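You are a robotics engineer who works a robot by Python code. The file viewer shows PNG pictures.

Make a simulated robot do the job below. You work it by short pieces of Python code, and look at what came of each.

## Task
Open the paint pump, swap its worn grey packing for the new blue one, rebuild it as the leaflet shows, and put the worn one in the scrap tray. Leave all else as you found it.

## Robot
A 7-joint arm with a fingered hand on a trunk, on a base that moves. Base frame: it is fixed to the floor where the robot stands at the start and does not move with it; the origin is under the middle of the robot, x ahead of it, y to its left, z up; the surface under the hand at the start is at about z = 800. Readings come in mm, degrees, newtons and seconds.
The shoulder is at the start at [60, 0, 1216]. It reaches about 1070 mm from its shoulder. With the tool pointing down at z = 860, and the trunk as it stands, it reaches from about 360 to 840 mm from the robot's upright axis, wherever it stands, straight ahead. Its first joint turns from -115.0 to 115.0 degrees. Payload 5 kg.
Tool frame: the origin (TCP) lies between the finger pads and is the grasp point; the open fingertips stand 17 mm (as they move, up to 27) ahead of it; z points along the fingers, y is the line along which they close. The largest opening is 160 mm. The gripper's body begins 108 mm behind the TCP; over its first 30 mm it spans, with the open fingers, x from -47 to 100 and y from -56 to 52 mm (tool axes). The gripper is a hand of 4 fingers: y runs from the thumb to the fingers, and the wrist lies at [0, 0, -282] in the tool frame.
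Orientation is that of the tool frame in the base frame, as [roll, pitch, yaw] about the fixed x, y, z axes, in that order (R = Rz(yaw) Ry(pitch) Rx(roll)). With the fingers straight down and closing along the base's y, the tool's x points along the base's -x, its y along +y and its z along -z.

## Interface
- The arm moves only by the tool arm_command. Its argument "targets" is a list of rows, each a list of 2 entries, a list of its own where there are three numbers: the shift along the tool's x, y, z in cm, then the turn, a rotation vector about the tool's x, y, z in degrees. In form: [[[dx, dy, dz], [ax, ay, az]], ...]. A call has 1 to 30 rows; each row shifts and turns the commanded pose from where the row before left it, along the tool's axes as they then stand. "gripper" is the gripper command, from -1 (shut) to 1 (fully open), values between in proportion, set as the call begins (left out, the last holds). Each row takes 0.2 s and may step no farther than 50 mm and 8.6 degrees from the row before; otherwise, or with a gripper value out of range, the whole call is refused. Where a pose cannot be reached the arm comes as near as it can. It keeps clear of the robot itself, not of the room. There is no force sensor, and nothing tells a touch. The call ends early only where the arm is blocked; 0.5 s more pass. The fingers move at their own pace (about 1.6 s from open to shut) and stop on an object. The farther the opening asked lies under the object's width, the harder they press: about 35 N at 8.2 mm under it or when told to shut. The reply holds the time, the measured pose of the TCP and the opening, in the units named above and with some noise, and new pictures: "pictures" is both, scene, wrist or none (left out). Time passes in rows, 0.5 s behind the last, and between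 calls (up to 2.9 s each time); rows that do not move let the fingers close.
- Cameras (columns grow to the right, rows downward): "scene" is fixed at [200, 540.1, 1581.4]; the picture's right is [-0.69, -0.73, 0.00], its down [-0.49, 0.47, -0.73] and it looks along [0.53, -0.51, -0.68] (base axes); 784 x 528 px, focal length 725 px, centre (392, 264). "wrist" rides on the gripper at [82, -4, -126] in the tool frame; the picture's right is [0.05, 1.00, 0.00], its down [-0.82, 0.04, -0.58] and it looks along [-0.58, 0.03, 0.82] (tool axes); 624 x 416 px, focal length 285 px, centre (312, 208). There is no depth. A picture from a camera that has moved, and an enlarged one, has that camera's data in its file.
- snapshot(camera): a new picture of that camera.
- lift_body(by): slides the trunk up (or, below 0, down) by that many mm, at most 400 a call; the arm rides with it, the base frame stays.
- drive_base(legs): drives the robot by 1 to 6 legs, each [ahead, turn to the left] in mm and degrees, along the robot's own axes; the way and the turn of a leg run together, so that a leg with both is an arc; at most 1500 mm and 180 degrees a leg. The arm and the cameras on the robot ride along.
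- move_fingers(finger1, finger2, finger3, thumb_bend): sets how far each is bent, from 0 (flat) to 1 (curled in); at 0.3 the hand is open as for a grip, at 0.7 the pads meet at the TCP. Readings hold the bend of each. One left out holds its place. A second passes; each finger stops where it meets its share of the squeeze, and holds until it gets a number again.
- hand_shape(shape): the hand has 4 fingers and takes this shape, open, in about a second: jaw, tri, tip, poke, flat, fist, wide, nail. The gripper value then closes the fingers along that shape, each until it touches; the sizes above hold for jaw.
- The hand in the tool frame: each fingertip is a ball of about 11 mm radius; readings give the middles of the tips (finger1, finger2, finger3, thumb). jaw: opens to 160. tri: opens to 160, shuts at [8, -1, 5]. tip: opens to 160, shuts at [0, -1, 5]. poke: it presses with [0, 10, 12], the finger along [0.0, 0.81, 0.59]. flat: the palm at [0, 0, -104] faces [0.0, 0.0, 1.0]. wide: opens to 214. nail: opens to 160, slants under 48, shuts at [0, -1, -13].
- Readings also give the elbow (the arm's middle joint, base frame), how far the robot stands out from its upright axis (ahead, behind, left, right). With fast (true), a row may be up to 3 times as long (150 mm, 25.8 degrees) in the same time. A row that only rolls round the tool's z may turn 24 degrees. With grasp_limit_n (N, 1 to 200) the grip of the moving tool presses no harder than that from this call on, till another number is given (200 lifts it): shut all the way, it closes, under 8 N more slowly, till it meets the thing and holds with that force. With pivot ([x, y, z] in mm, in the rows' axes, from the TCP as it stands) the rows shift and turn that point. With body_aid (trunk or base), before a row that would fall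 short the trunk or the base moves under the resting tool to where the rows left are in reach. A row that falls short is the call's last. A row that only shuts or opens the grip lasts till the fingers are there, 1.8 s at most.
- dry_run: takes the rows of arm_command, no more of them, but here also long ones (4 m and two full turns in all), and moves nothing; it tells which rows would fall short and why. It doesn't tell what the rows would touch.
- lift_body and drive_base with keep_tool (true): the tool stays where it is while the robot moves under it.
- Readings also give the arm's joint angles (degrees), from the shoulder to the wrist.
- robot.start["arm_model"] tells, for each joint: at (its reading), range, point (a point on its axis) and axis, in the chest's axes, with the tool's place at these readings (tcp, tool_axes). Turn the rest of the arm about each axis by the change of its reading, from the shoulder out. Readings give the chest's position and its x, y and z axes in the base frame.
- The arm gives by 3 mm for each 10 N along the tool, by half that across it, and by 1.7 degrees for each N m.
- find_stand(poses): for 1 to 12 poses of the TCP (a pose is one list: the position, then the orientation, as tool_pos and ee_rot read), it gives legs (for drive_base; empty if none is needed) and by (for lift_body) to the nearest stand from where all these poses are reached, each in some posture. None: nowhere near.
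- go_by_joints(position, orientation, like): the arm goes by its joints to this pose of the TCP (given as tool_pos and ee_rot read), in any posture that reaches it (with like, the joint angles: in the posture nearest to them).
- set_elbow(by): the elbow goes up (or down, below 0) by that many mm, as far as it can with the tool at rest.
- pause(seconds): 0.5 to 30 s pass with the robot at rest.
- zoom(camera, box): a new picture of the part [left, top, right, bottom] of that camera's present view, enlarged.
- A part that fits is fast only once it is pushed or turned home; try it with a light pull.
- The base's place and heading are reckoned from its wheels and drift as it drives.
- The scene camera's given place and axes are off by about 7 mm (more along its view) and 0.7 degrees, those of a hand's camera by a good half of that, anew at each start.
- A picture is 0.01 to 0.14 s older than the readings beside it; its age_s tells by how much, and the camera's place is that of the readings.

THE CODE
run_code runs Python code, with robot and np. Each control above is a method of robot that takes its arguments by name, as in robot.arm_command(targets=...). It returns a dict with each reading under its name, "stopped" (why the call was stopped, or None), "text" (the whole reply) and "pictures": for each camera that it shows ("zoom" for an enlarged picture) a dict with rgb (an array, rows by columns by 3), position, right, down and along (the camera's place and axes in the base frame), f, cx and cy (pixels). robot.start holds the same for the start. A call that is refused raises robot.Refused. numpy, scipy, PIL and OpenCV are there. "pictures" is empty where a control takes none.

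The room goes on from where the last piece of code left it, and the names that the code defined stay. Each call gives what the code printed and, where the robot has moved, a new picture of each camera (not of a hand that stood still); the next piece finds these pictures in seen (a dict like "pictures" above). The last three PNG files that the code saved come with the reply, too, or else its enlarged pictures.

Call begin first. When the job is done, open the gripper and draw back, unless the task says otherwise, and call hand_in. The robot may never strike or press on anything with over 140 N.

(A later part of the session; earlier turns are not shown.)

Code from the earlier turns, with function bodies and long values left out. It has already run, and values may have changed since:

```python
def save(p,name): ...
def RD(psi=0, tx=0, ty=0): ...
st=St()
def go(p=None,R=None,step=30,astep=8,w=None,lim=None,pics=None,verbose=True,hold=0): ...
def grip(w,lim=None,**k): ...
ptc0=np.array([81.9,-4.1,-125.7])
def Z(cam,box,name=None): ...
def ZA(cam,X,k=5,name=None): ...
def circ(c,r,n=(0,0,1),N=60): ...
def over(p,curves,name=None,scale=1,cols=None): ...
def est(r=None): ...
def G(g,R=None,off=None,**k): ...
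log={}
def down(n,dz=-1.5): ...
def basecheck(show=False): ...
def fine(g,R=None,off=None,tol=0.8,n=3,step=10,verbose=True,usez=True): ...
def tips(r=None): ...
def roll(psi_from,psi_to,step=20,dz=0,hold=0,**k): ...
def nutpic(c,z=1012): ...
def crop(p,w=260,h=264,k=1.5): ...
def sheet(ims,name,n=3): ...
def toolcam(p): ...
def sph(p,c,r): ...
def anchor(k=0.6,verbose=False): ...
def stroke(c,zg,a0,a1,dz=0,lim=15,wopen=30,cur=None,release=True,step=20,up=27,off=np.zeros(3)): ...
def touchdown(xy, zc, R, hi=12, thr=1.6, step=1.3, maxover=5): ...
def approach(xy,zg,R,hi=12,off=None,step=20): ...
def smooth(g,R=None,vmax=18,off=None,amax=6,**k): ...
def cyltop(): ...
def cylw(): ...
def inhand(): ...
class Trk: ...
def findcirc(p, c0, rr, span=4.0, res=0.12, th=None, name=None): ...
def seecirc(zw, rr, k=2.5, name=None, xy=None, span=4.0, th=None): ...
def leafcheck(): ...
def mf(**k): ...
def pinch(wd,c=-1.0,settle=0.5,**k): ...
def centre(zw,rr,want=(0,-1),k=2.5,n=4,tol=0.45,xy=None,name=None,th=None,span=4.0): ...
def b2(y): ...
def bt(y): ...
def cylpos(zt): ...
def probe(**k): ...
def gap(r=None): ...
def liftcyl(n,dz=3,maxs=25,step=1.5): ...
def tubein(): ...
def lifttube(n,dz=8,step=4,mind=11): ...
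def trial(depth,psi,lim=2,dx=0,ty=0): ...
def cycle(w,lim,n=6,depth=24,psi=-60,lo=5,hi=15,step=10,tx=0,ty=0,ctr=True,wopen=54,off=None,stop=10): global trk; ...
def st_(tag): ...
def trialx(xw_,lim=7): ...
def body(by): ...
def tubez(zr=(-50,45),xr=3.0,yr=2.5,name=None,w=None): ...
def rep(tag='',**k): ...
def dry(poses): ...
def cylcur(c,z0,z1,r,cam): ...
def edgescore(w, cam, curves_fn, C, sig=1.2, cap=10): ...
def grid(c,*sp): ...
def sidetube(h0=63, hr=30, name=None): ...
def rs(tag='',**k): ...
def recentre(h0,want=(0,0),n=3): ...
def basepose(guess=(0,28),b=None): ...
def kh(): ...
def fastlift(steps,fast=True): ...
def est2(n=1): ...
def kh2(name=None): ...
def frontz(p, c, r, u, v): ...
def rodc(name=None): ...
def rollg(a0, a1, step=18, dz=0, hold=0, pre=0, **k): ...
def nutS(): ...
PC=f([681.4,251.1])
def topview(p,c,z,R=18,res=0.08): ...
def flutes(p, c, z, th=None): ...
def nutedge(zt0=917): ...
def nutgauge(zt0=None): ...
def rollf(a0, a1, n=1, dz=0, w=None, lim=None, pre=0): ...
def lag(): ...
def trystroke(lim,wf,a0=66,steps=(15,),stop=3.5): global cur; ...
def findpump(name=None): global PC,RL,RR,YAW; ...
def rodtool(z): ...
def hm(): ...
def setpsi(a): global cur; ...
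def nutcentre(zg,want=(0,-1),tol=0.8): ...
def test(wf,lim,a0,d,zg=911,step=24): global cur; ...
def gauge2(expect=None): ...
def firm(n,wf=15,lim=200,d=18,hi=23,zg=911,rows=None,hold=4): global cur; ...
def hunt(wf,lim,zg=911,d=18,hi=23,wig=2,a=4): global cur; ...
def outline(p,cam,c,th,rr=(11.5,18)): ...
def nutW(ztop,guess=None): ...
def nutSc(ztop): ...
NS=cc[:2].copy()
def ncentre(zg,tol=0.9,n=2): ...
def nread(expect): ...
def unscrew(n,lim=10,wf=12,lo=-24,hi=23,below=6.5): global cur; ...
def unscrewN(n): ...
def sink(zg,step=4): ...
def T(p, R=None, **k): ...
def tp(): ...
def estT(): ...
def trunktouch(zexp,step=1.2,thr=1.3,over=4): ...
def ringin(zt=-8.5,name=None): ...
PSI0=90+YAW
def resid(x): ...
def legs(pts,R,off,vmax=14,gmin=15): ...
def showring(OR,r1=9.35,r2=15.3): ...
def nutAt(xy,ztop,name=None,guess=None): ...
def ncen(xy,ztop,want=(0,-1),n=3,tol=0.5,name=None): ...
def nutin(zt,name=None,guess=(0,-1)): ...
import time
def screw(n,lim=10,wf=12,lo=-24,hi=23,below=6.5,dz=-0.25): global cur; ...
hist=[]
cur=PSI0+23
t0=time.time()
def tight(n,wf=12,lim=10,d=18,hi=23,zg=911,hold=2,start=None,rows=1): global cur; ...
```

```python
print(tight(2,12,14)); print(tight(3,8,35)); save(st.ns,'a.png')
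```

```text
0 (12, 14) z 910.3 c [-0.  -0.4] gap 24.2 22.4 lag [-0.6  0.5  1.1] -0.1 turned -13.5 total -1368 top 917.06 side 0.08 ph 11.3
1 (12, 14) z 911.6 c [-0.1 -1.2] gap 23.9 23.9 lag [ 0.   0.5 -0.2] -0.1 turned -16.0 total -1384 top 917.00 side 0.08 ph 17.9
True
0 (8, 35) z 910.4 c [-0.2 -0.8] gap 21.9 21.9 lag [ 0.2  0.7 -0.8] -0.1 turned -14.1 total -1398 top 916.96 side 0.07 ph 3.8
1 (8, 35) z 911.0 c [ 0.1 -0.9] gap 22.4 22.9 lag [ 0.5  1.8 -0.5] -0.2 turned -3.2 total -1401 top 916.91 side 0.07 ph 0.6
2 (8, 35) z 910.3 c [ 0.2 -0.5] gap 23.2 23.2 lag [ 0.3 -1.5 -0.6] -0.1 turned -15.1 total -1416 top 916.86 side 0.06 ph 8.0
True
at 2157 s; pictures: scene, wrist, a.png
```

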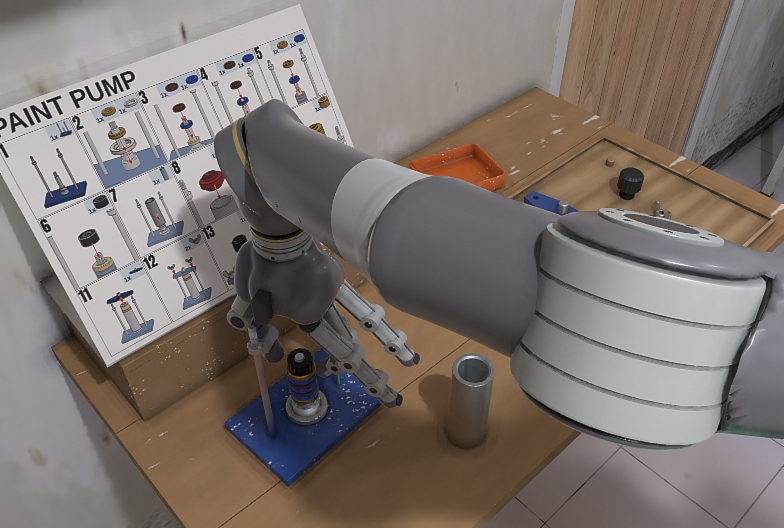

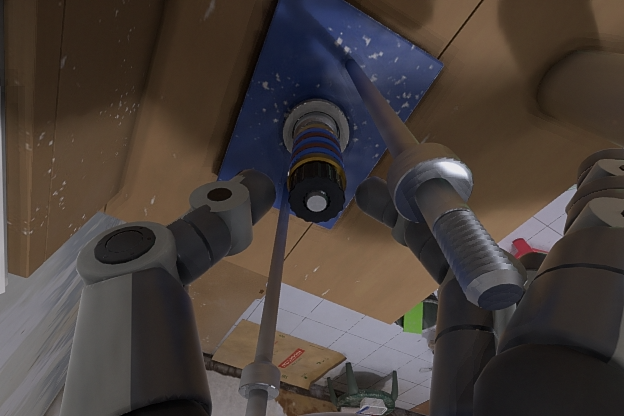

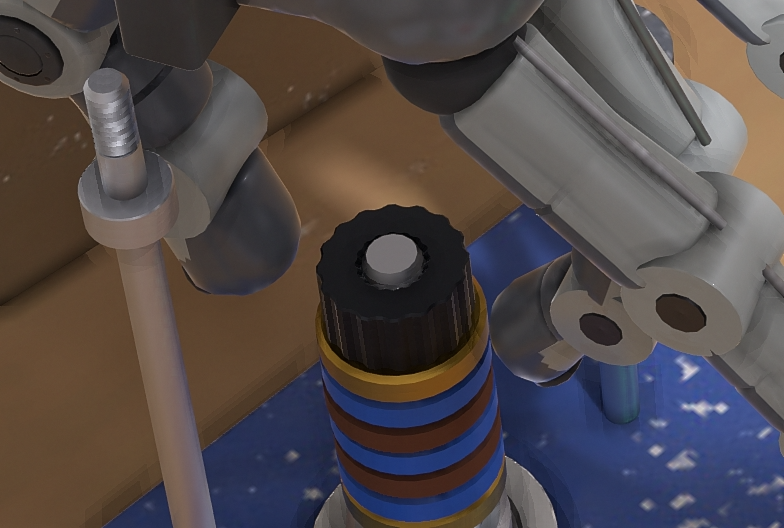

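```python
print(tight(5,8,35)); save(st.ns,'a.png')
```

```text
0 (8, 35) z 912.9 c [ 0.2 -0.8] gap 22.3 22.3 lag [0.8 0.2 0.6] 0.4 turned -13.7 total -1430 top 916.82 side 0.07 ph 16.8
1 (8, 35) z 911.0 c [-0.2 -0.5] gap 21.9 21.3 lag [-0.3  1.2 -0.1] 0.5 turned -0.8 total -1430 top 916.81 side 0.06 ph 16.0
2 (8, 35) z 910.5 c [-0.8 -0.7] gap 22.4 21.3 lag [ 0.5  0.4 -0.5] 0.3 turned -1.2 total -1432 top 916.80 side 0.08 ph 14.8
3 (8, 35) z 910.9 c [-0.6 -0.9] gap 23.9 21.6 lag [ 0.9 -0.9 -2.6] 0.3 turned -0.6 total -1432 top 916.81 side 0.08 ph 14.2
4 (8, 35) z 910.6 c [ 0.1 -1.4] gap 23.0 22.4 lag [ 0.8  0.6 -1. ] -0.2 turned -0.6 total -1433 top 916.81 side 0.08 ph 13.6
True
at 2190 s; pictures: scene, wrist, a.png
```

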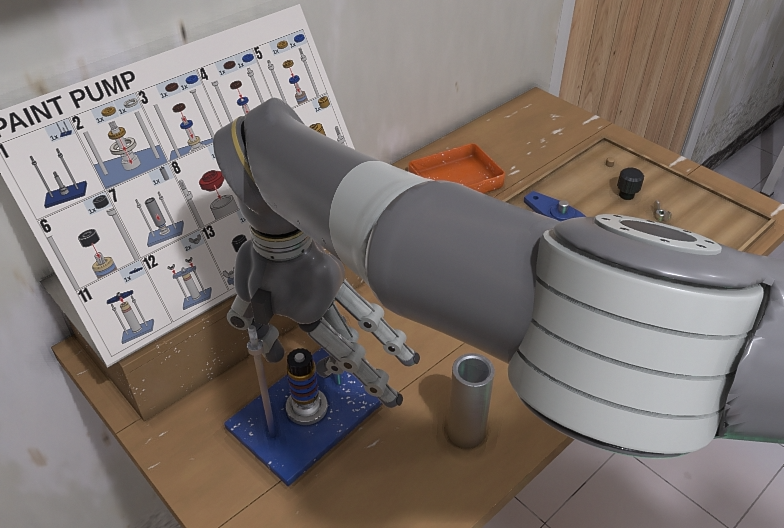

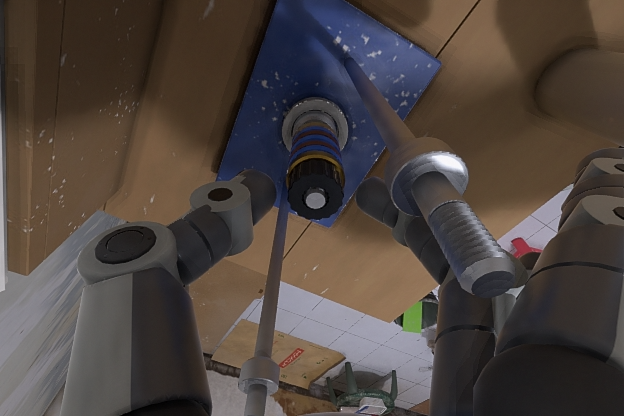

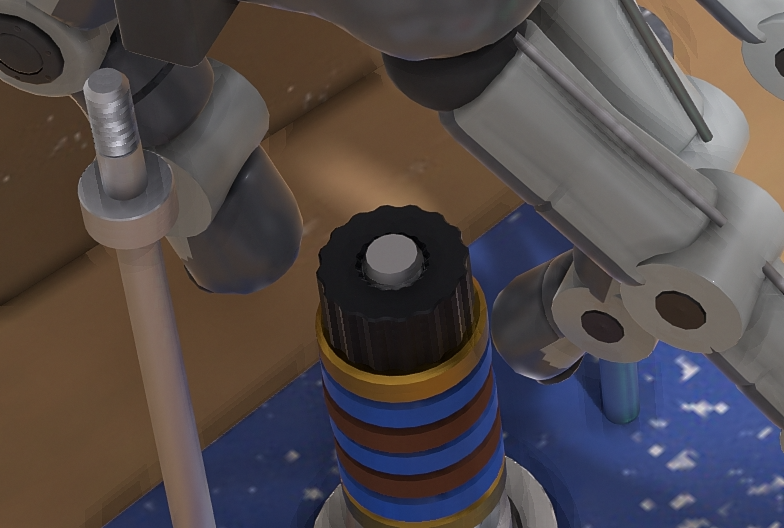

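```python
ph_s,nt_s=st.ph,st.nt
for i in range(3):
    print(nutgauge(917.0))
st.ph,st.nt=ph_s,nt_s
print(log['nut_free'] if not isinstance(log['nut_free'],dict) else list(log['nut_free'].keys()))
```

```text
c [ 0.9 -0.6 -3.2] top 916.87 ph 13.6 amp 0.39 res 0.07 n 158
c [ 0.9 -0.6 -3.2] top 916.87 ph 13.6 amp 0.39 res 0.07 n 158
c [ 0.9 -0.6 -3.2] top 916.87 ph 13.6 amp 0.39 res 0.07 n 158
(np.float64(1506.2159789193756), np.float64(924.1823085724883))
at 2190 s; pictures: 4061_zoom.png, 4063_zoom.png, 4065_zoom.png
```

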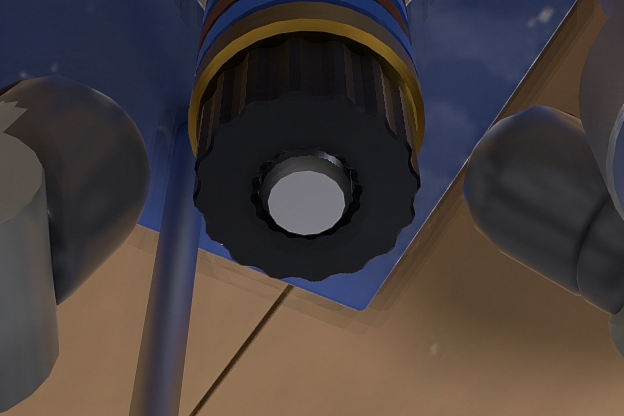

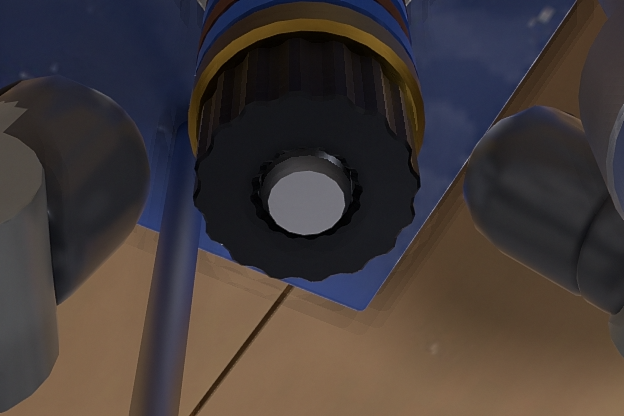

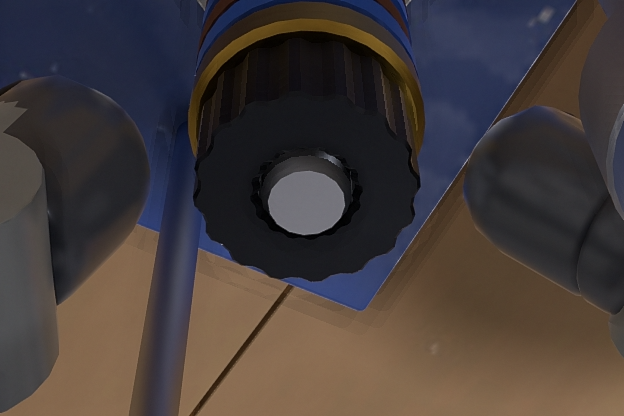

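```python
setpsi(PSI0+5); body(1032-est2()[2]); findpump(); print(st.r['text'])
print({k:(log[k] if not isinstance(log[k],dict) else 'pic') for k in ('cyl','cyl_park')})
CY=np.array([519.4,119.]); cur=99
grip(66,lim=200,verbose=False)
G([*CY,1030],RD(cur),verbose=False,hold=1); body(-(est2()[2]-950)); anchor(0.6)
q,Q=est(); zt=q[2]-926.4; c,s=tubez(zr=(zt,zt+0.1),xr=6,yr=6,name='b.png'); print(c,s,q+Q@c,zt)
s=ZA('scene',[*CY,865],4); over(s,[circ([*CY,926.4],23.5),circ([*CY,801.4],23.5)],'a.png');
```

```text
pump: n 5 res 0.40 turn 3.15 PC [674.28 247.25]
time: 2192.4
tool_pos: [674.0, 248.4, 1037.3]
ee_rot: [179.8, 0.2, -80.5]
width: 42.8
shape: tip
bend: [0.02, 0.59, 0.02, 0.59]
fingertips: [[29.5, 124.2, -14.4], [0.4, 32.2, 6.4], [-29.6, 124.3, -15.0], [-0.5, -33.3, 4.1]]
joint angles: [-57.4, 75.5, -69.1, 76.1, 44.3, 88.4, 131.3]
elbow: [291.7, 300.1, 1412.7]
trunk travel left (down, up): [-940.0, 50.0]
robot x, y, heading: [0.8, 1.3, -0.0]
stands out: [761.0, 302.0, 382.0, 345.0]
chest position: [-0.1, -0.8, 1331.1]
chest axes: [[1.0, 0.0, -0.0001], [0.0, 1.0, -0.0003], [0.0001, 0.0003, 1.0]]
{'cyl': 'pic', 'cyl_park': 'pic'}
[ 3.6  -1.1  29.11] 4.91 [520.23 118.72 926.24] 28.962785005868227
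at 2197 s; pictures: scene, wrist, b.png, a.png
```

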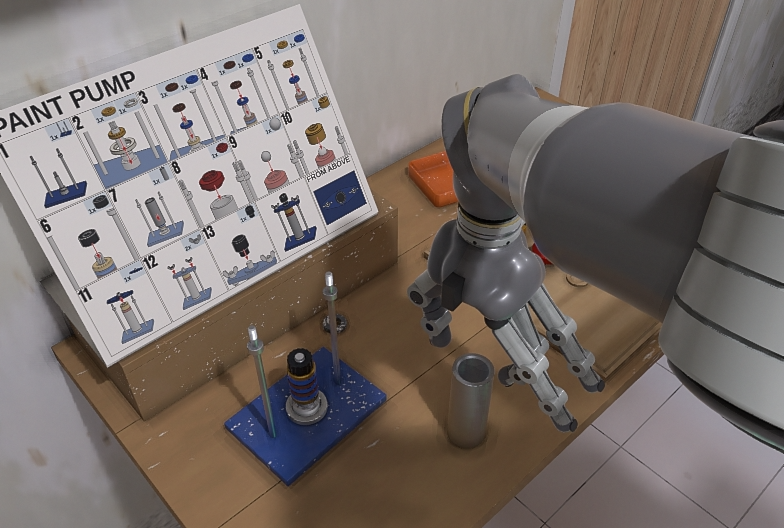

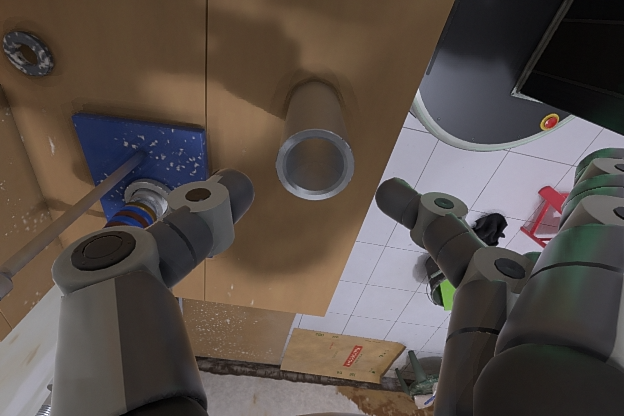

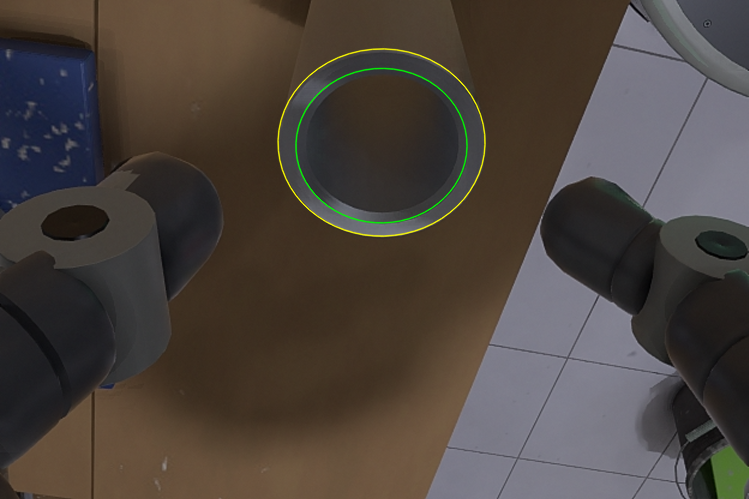

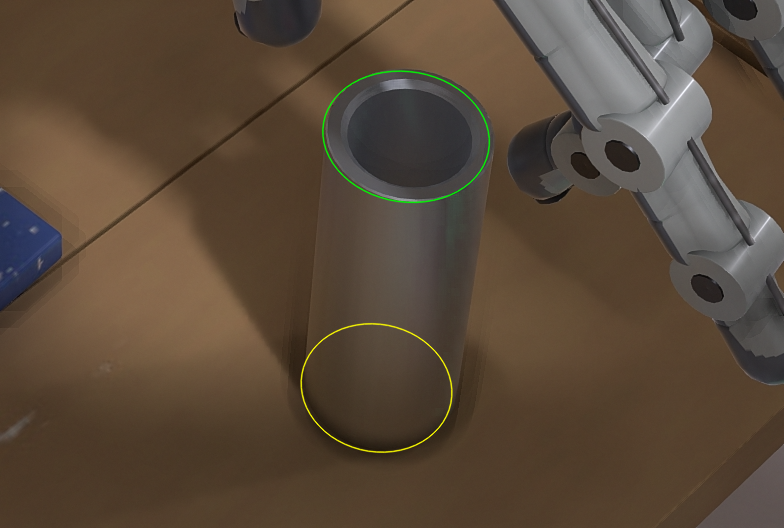

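```python
def kh(ztop,name=None,xr=5,yr=4):
    q,Q=est(); zt=q[2]-ztop; c,s=tubez(zr=(zt,zt+0.1),xr=xr,yr=yr,name=name)
    o=ptc0; c2=o+(c-o)*(zt-o[2])/(c[2]-o[2]); return c,c2,s
def kcen(ztop,want=(0,-1),n=3,tol=0.5,name=None):
    for i in range(n):
        c,c2,s=kh(ztop,name); d=c2[:2]-np.array(want); print(c,c2,s)
        if np.abs(d).max()<tol or i==n-1: break
        go(st.p+st.R@np.array([*(0.75*d),0]),hold=1,verbose=False)
    return c2
kcen(926.3); body(-(est2()[2]-886.5)); anchor(0.4); kcen(926.3,name='b.png',n=4); print(est2(),st.r['fingertips'])
s=ZA('scene',[*CY,865],4,'a.png')
```

```text
[ 3.6  -1.1  29.06] [ 3.6  -1.1  29.06] 4.94
[ 0.4  -0.5  29.28] [ 0.4  -0.5  29.28] 5.07
[ 0.9  -1.6  29.26] [ 0.74 -1.6  29.56] 4.96
[  1.3   -1.8  -33.92] [  1.7   -1.81 -34.37] 4.92
[ -1.8   -1.1  -34.06] [ -1.53  -1.11 -34.36] 4.95
[ -1.7  -0.3 -33.2] [ -1.84  -0.29 -33.05] 5.21
[  1.6   -1.3  -34.25] [  1.73  -1.3  -34.4 ] 4.79
[518.42 119.2  886.69] [[29.5, 124.2, -14.4], [0.5, 42.7, 6.5], [-29.6, 124.3, -15.0], [0.2, -44.8, 3.4]]
at 2201 s; pictures: scene, wrist, b.png, a.png
```

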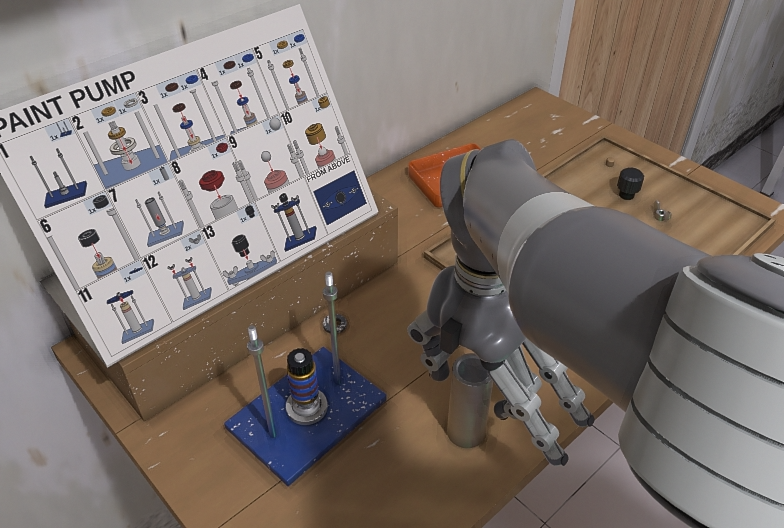

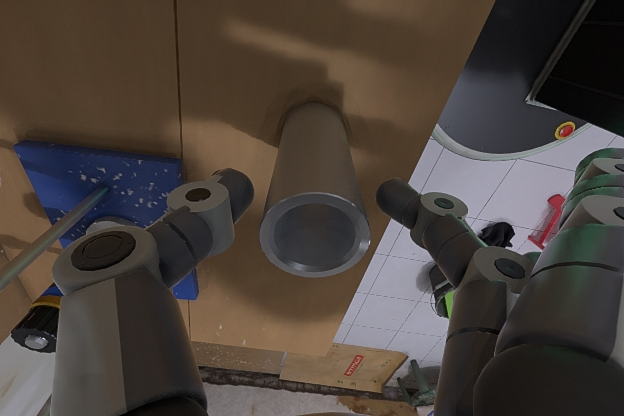

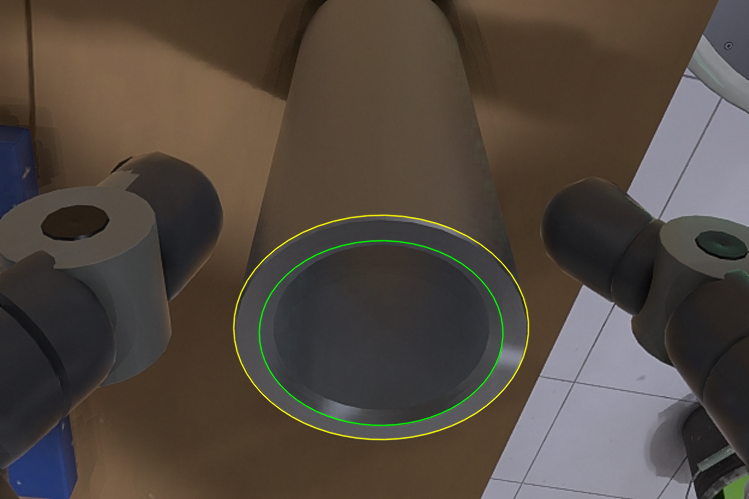

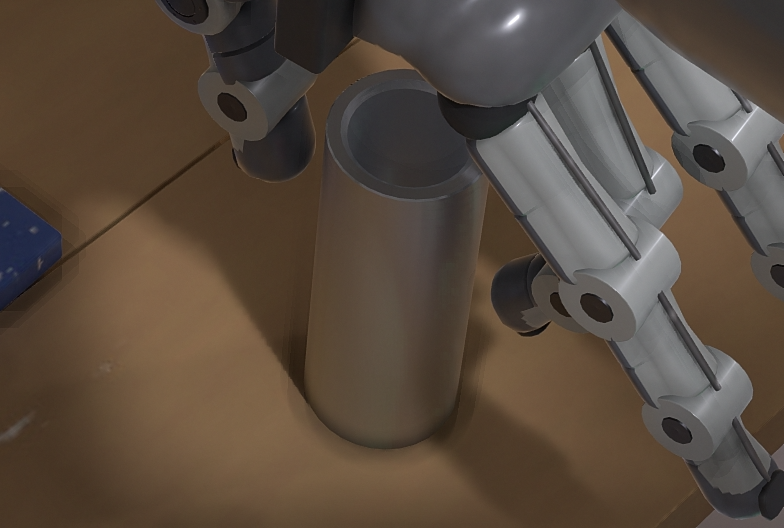

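```python
def fine(meas,want=(0,-1),tol=0.5,n=8,gain=0.35):
    for i in range(n):
        c=meas(); d=c[:2]-np.array(want); print(c.round(1),end=' ')
        if np.abs(d).max()<tol or i==n-1: break
        go(st.p+st.R@np.array([*(gain*d),0]),verbose=False)
    print(); return c
c=fine(lambda:kh(926.3)[1],want=(0.2,-1.2))
LCY=125.0
def cylover(c,name,tilt=(0,0),extra=(),box=[240,70,390,290]):
    w=Z('wrist',box); wt=toolcam(w); n=np.array([tilt[0],tilt[1],1.]); n/=np.linalg.norm(n)
    over(wt,[circ(c,23.65,n),circ(c+n*(LCY-1),23.65,n)]+list(extra),name,2); return wt
wt=cylover(c,'b.png'); print(est())
```

```text
[  1.7  -1.3 -34.4] [  2.2  -1.4 -34.4] [ -1.3  -1.5 -33.6] [ -0.3  -0.9 -34.8] 
(array([518.76, 118.65, 891.47]), array([[ 0.16, -0.99, -0.  ],
       [-0.99, -0.16, -0.  ],
       [-0.  ,  0.  , -1.  ]]))
at 2202 s; pictures: scene, wrist, b.png
```

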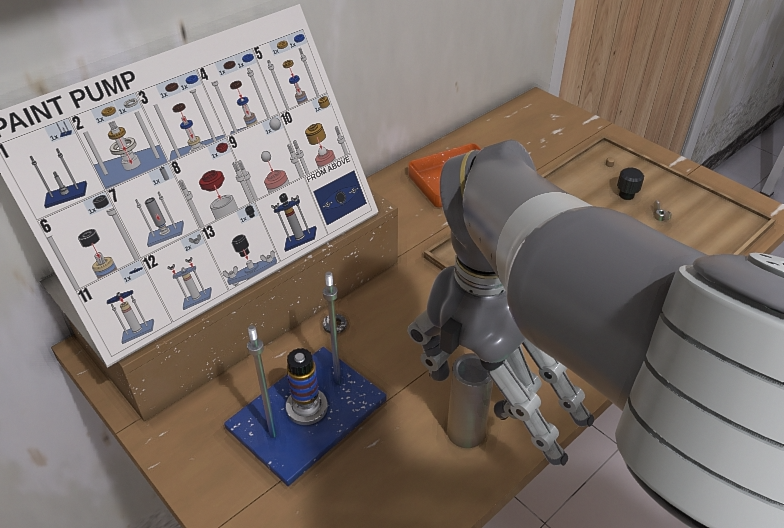

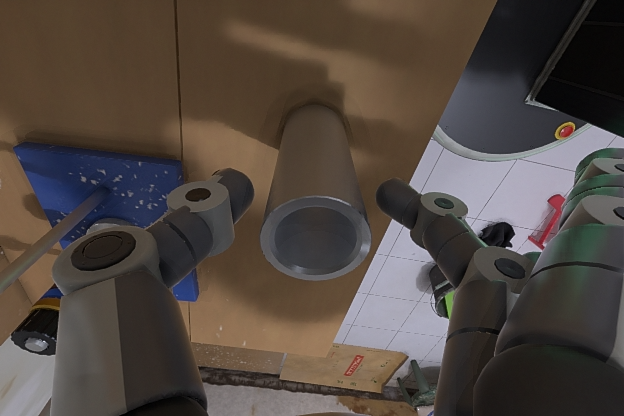

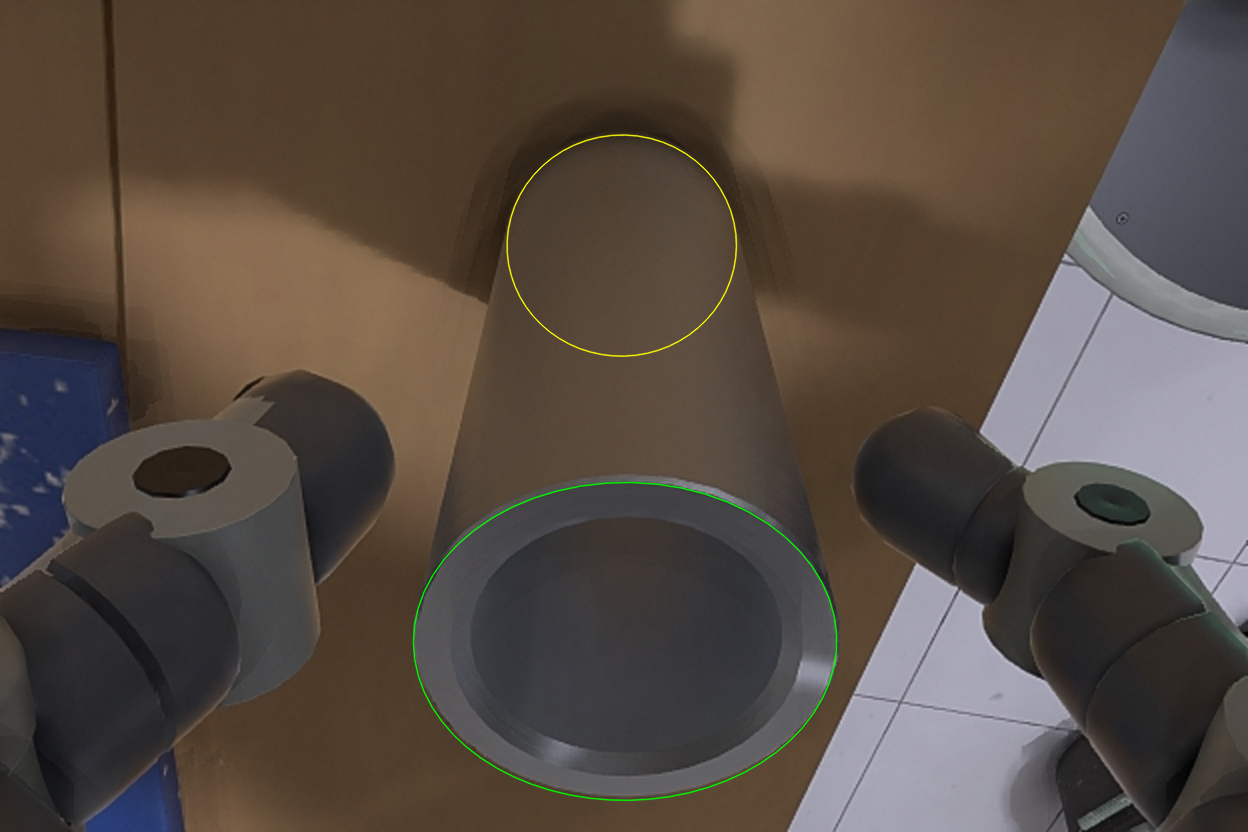

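```python
def cin(z0=-34.5,name=None):
    c,s=tubez(zr=(z0-4,z0+10),xr=4,yr=3,name=name); return c.round(2),s
grip(30,lim=25,hold=2,verbose=False); print(gap(),st.r['fingertips'],lag())
for i in range(3):
    mf(finger1=b2(19),finger3=b2(19)); f_=st.r['fingertips']; print(f_)
    if f_[0][1]<23 and f_[2][1]<23: break
print(cin())
body(6); c,s=cin(); print(c,s,gap(),lag(),est2())
cylover(c,'b.png'); ZA('scene',[*CY,865],4,'a.png');
```

```text
40.0 [[29.6, 100.0, 2.0], [-0.1, 29.6, 5.5], [-29.7, 102.0, 1.7], [0.5, -33.4, 2.6]] (array([0.3, 0.2, 0.1]), np.float64(0.1))
[[29.6, 57.1, 13.4], [-0.1, 29.6, 5.5], [-30.0, 59.1, 14.3], [0.5, -33.4, 2.6]]
[[29.7, 28.0, 9.8], [-0.1, 29.6, 5.5], [-29.4, 32.0, 12.3], [0.5, -33.4, 2.6]]
[[30.3, 21.3, 7.1], [-0.1, 29.6, 5.5], [-30.5, 21.6, 8.6], [0.5, -33.4, 2.6]]
(array([ -0.5,  -1.1, -35. ]), 5.4)
[ -0.7   -1.1  -34.75] 5.37 40.0 (array([ 0.8,  0. , -0.6]), np.float64(0.1)) [520.22 118.49 891.57]
at 2208 s; pictures: scene, wrist, b.png, a.png
```

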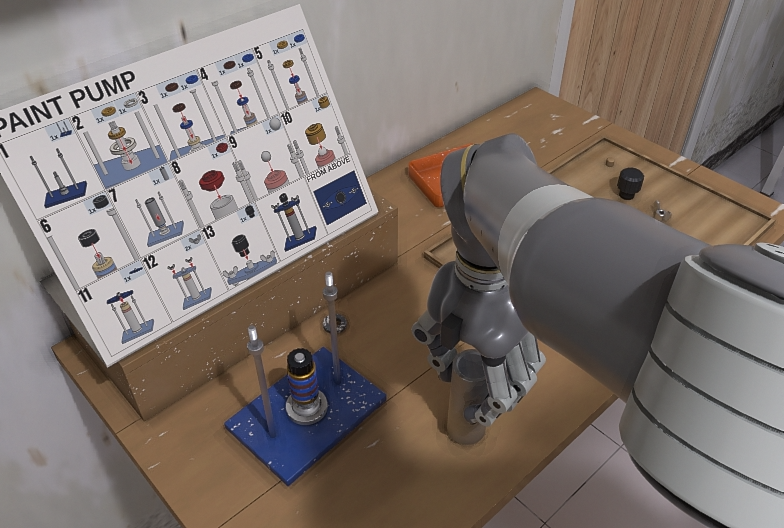

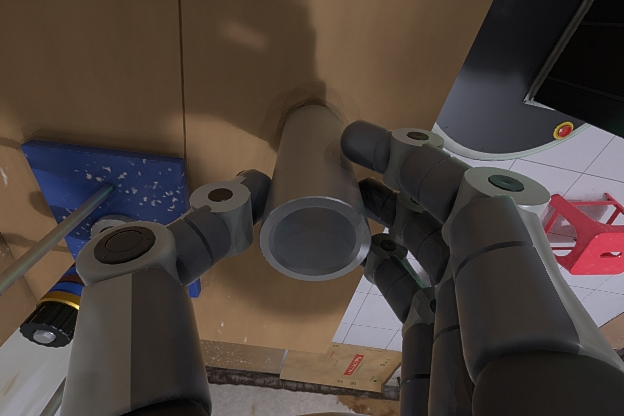

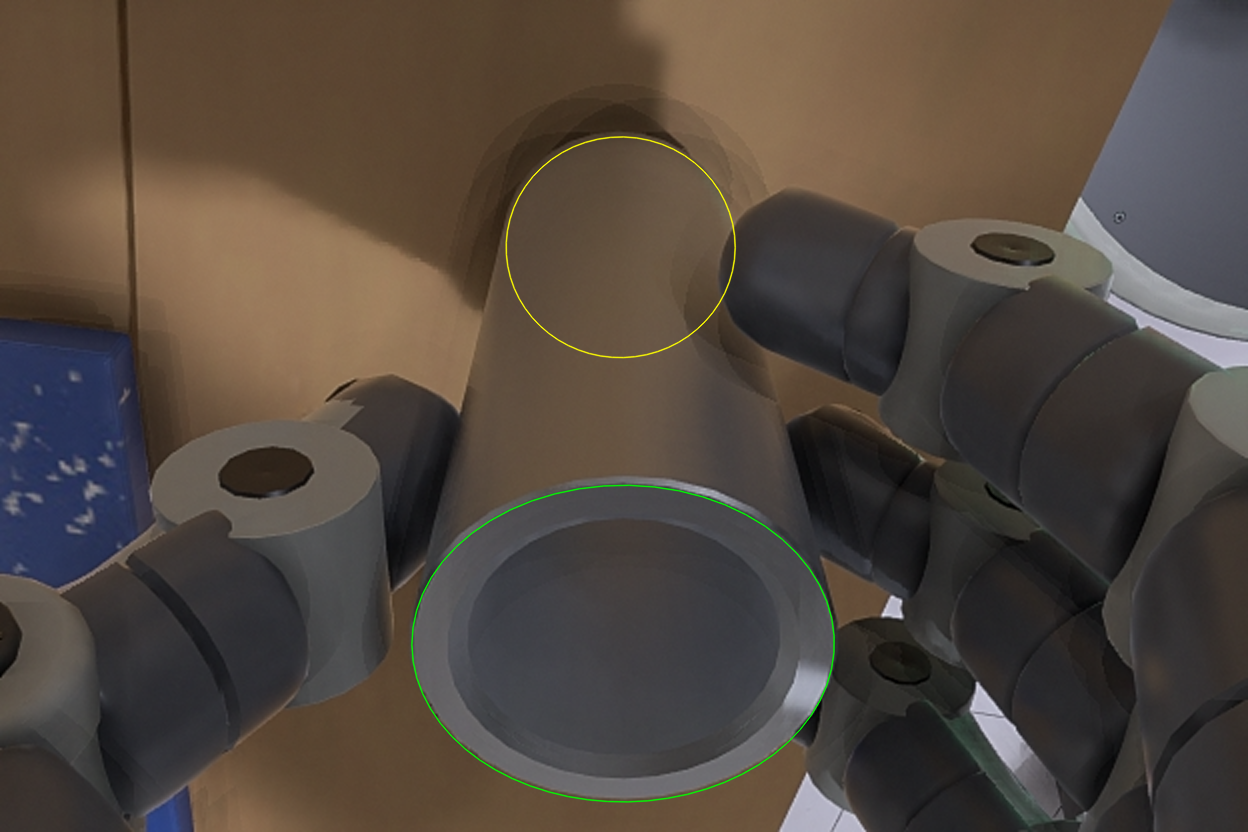

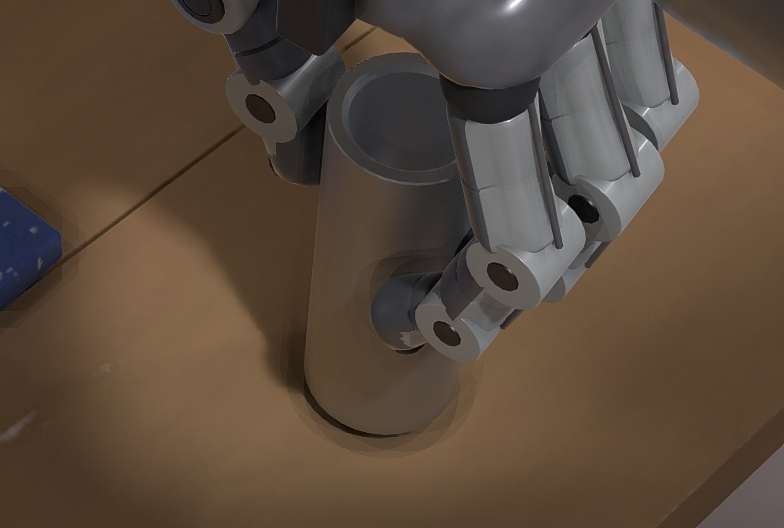

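```python
OC=np.array([0.3,-1.0,90.25]); c0=np.array([-0.7,-1.1,-34.75])
def bot(): q,Q=est(); return q+Q@OC
def held():
    c,s=cin(); ok=np.abs(c-c0).max()<1.5 and gap()>37; print(c,s,gap(),bot(),ok); return ok
body(6); smooth([565,225,813],RD(cur),off=OC,vmax=16,verbose=False)
if held():
    body(926-bot()[2])
    if held():
        smooth([PC[0]+0.5,PC[1],926],RD(cur),off=OC,vmax=14,verbose=False); anchor(0.6); G([PC[0]+0.5,PC[1],925],RD(cur),off=OC,verbose=False); held()
def cylshow():
    q,Q=est(); c,s=cin(); b=bot(); loc=lambda X:Q.T@(np.array(X)-q); n=Q.T@[0,0,1.]
    cylover(c,'b.png',extra=[circ(loc([*PC,830]),25,n),circ(loc([*PC,886]),17,n)],box=[255,80,375,170])
    s=ZA('scene',[*PC,920],5); over(s,[circ([*NS,b[2]+1],23.65),circ([*NS,916.8],14.4),circ([*NS,b[2]+60],23.65)],'a.png',1.3); return b
print(cylshow())
```

```text
[ -0.9   -1.1  -34.45] 5.24 40.0 [566.55 225.59 812.24] True
[ -0.9   -1.2  -34.45] 5.11 40.0 [566.6  226.89 925.48] True
[ -0.8   -1.2  -34.45] 5.01 40.0 [674.28 247.36 924.66] True
[674.28 247.36 924.66]
at 2217 s; pictures: scene, wrist, b.png, a.png
```

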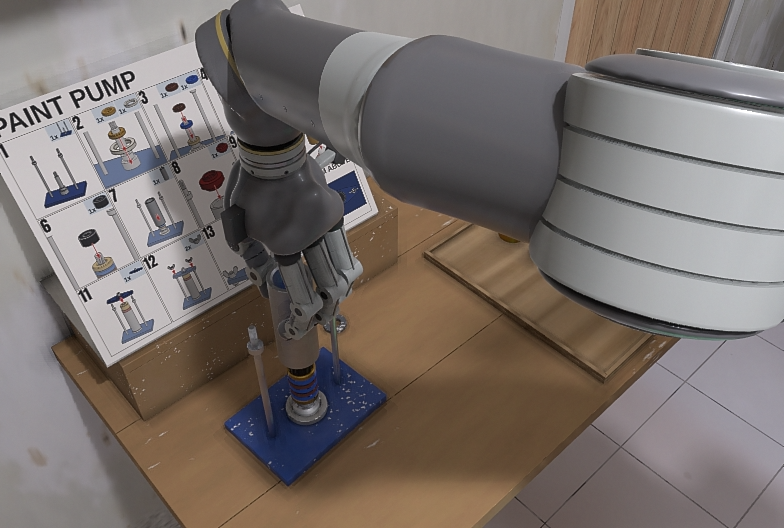

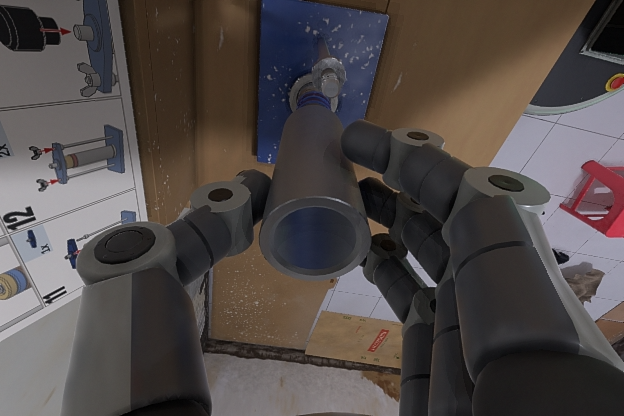

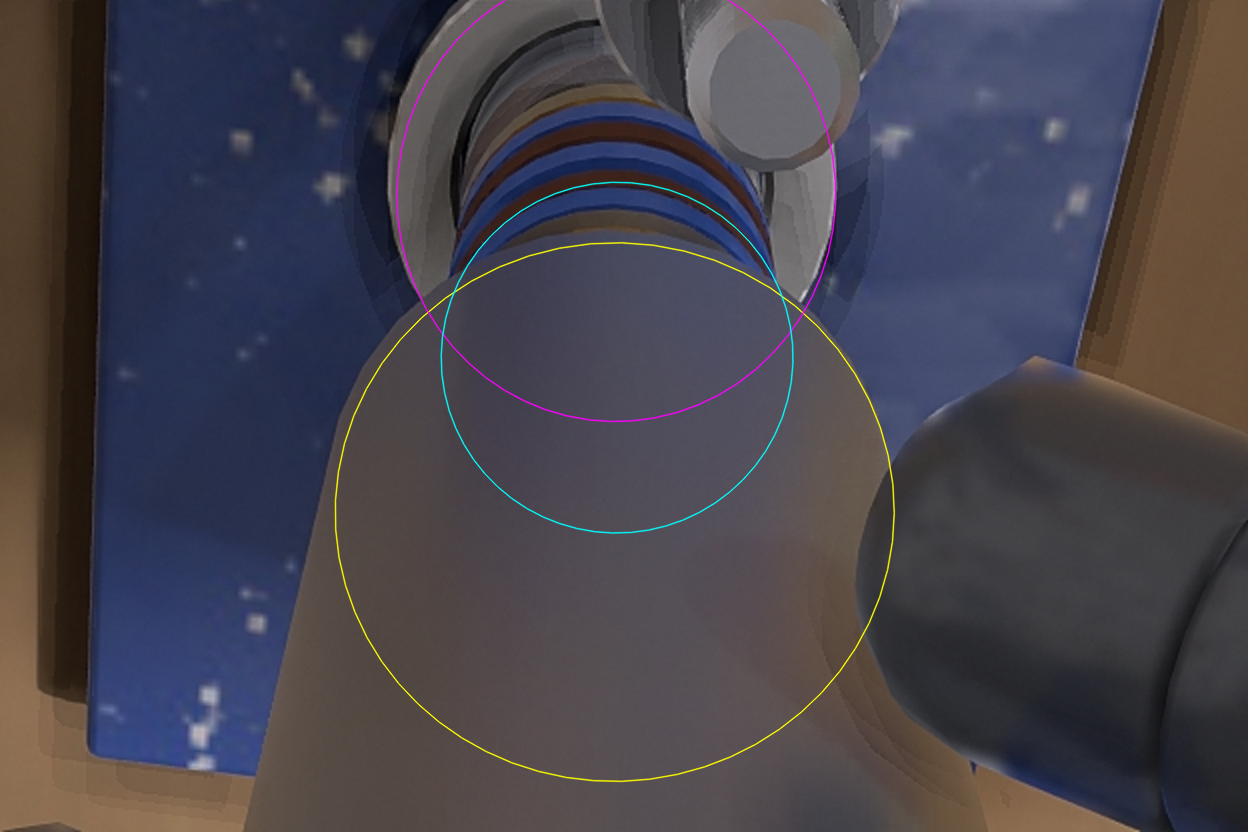

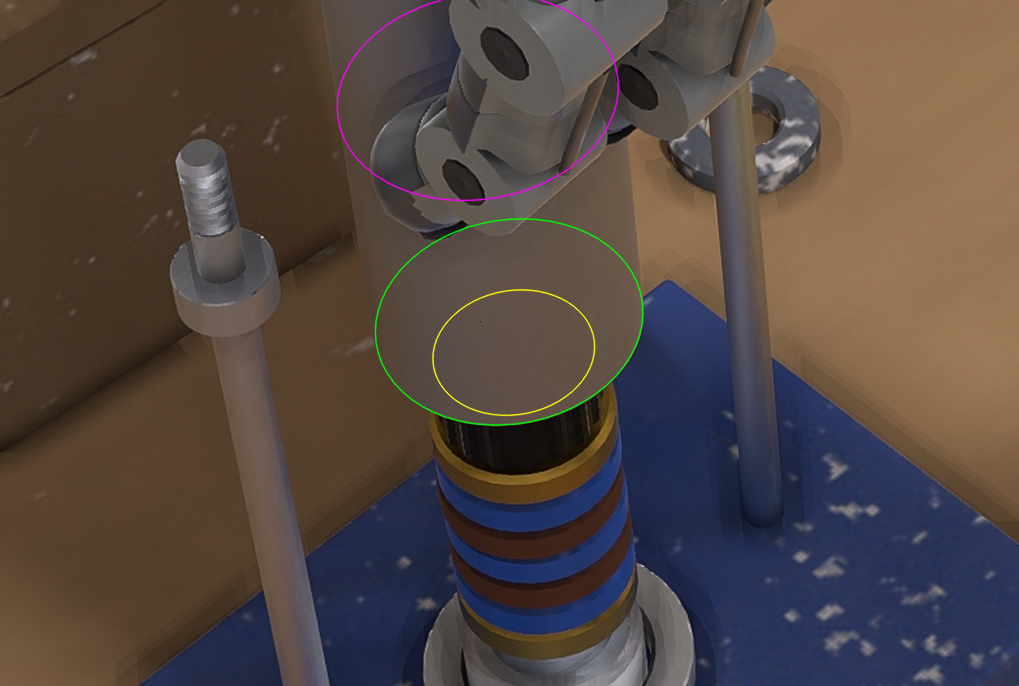

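```python
ims=[]
for zb in (908,900,893,884,870,850,834,826):
    body(-(bot()[2]-zb)); c,s=cin(); l=lag()[0]; b=bot(); print(b,'c',c,s,'gap',gap(),'lag',l)
    ims.append(ZA('scene',[*PC,880],4)['rgb'][::2,::2])
    if s<4 or abs(c[2]-c0[2])>3 or np.abs(c[:2]-c0[:2]).max()>3 or l[2]>5 or gap()<36.5: print('odd'); break
mf(finger1=0.25,finger3=0.25) if False else None
if zb==826 or c[2]>c0[2]+3 or s<4:
    grip(66,hold=1,verbose=False); print('opened',st.r['fingertips'])
sheet(ims,'a.png',3); ZA('scene',[*PC,860],5,'b.png');
```

```text
[674.76 247.94 908.78] c [ -0.8  -1.2 -34.6] 4.95 gap 40.0 lag [0.4 0.  0.7]
[674.88 247.86 899.63] c [  0.9  -1.2 -35.7] 5.0 gap 40.0 lag [0.6 0.4 0.3]
[674.76 247.15 893.03] c [  0.9  -1.1 -35.7] 4.98 gap 40.0 lag [ 0.1 -1.2  0.5]
[675.36 247.46 882.88] c [  1.    -1.2  -35.85] 5.04 gap 40.0 lag [ 1.1 -0.7 -1.4]
[674.68 247.6  870.56] c [  0.6   -1.9  -34.55] 5.02 gap 32.9 lag [-0.6  0.3 -0.6]
odd
at 2220 s; pictures: scene, wrist, a.png, b.png
```

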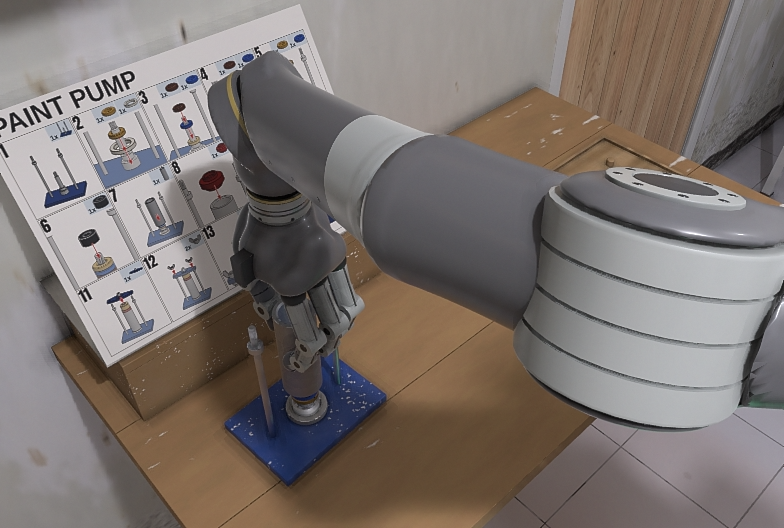

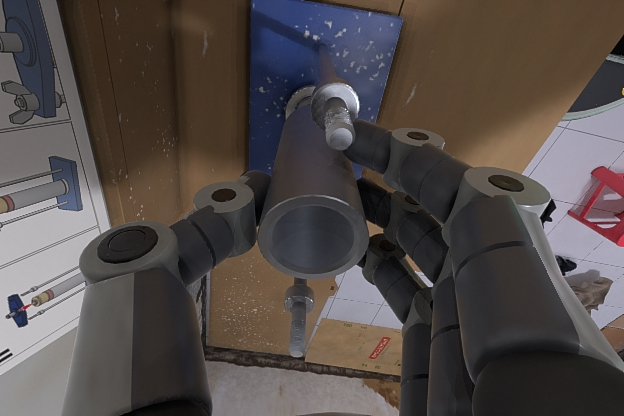

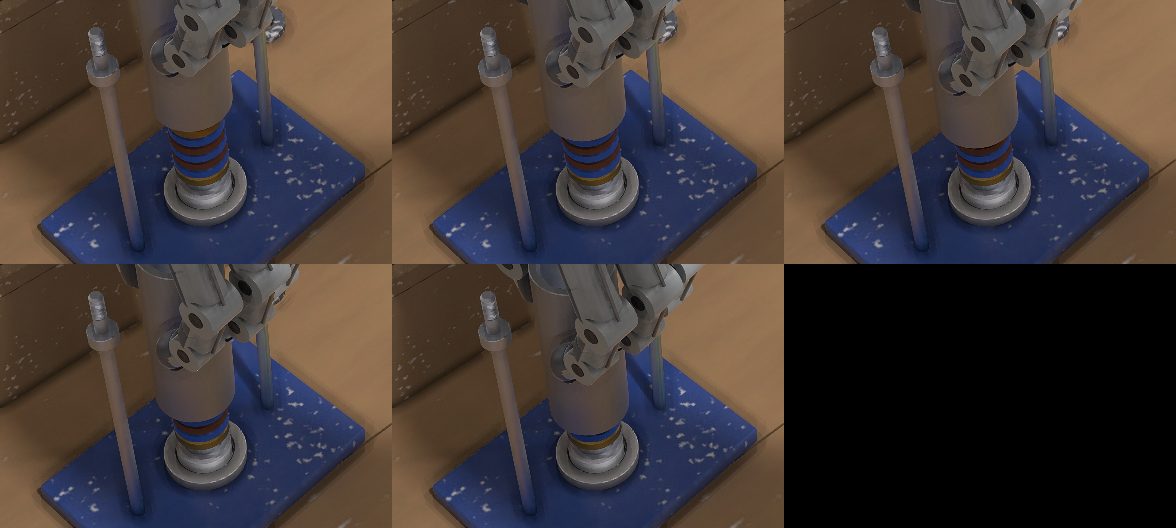

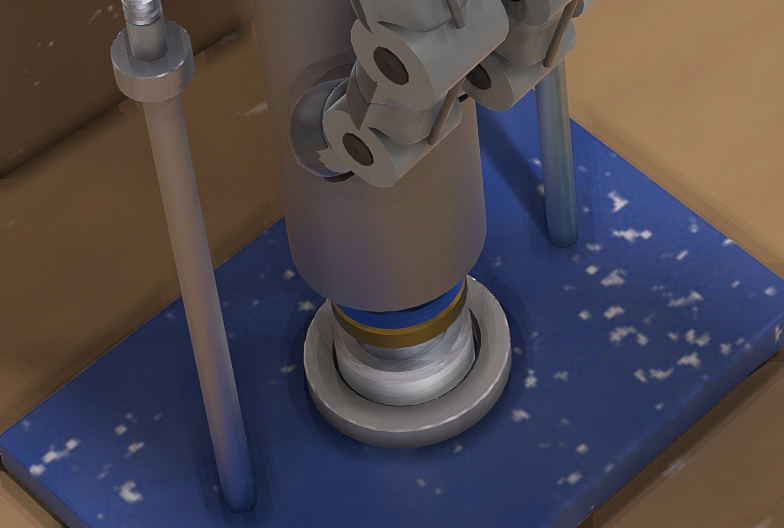

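```python
c,s=cin(); print(c,s,gap())
if s>4 and abs(c[2]-c0[2])<4:
    body(-24); c,s=cin(); print(bot(),c,s,gap(),lag())
    if s>4 and abs(c[2]-c0[2])<4 and lag()[0][2]<5:
        body(-(bot()[2]-826)); c,s=cin(); print(bot(),c,s,gap(),lag())
grip(66,hold=2,verbose=False); print(st.r['fingertips'])
q,Q=est(); c,s=tubez(); print('top',q+Q@c,s)
body(1030-est2()[2]); findpump()
s=ZA('scene',[*PC,885],3.2,'a.png'); ZA('scene',[*PC,830],6,'b.png');
```

```text
[  0.6   -1.9  -34.55] 4.98 32.9
[674.97 248.49 846.93] [ -1.5  -1.7 -32.2] 5.03 32.9 (array([0.4, 0.9, 0.3]), np.float64(0.1))
[673.54 247.58 826.14] [ -1.5  -1.9 -31.5] 3.74 32.9 (array([-1.8, -0.1, -0.2]), np.float64(0.1))
[[29.9, 124.0, -13.6], [0.4, 42.7, 5.7], [-29.9, 124.2, -15.0], [-0.1, -45.5, 3.6]]
top [676.38 249.1  949.16] 3.71
pump: n 5 res 0.40 turn 3.16 PC [674.27 247.24]
at 2226 s; pictures: scene, wrist, a.png, b.png
```

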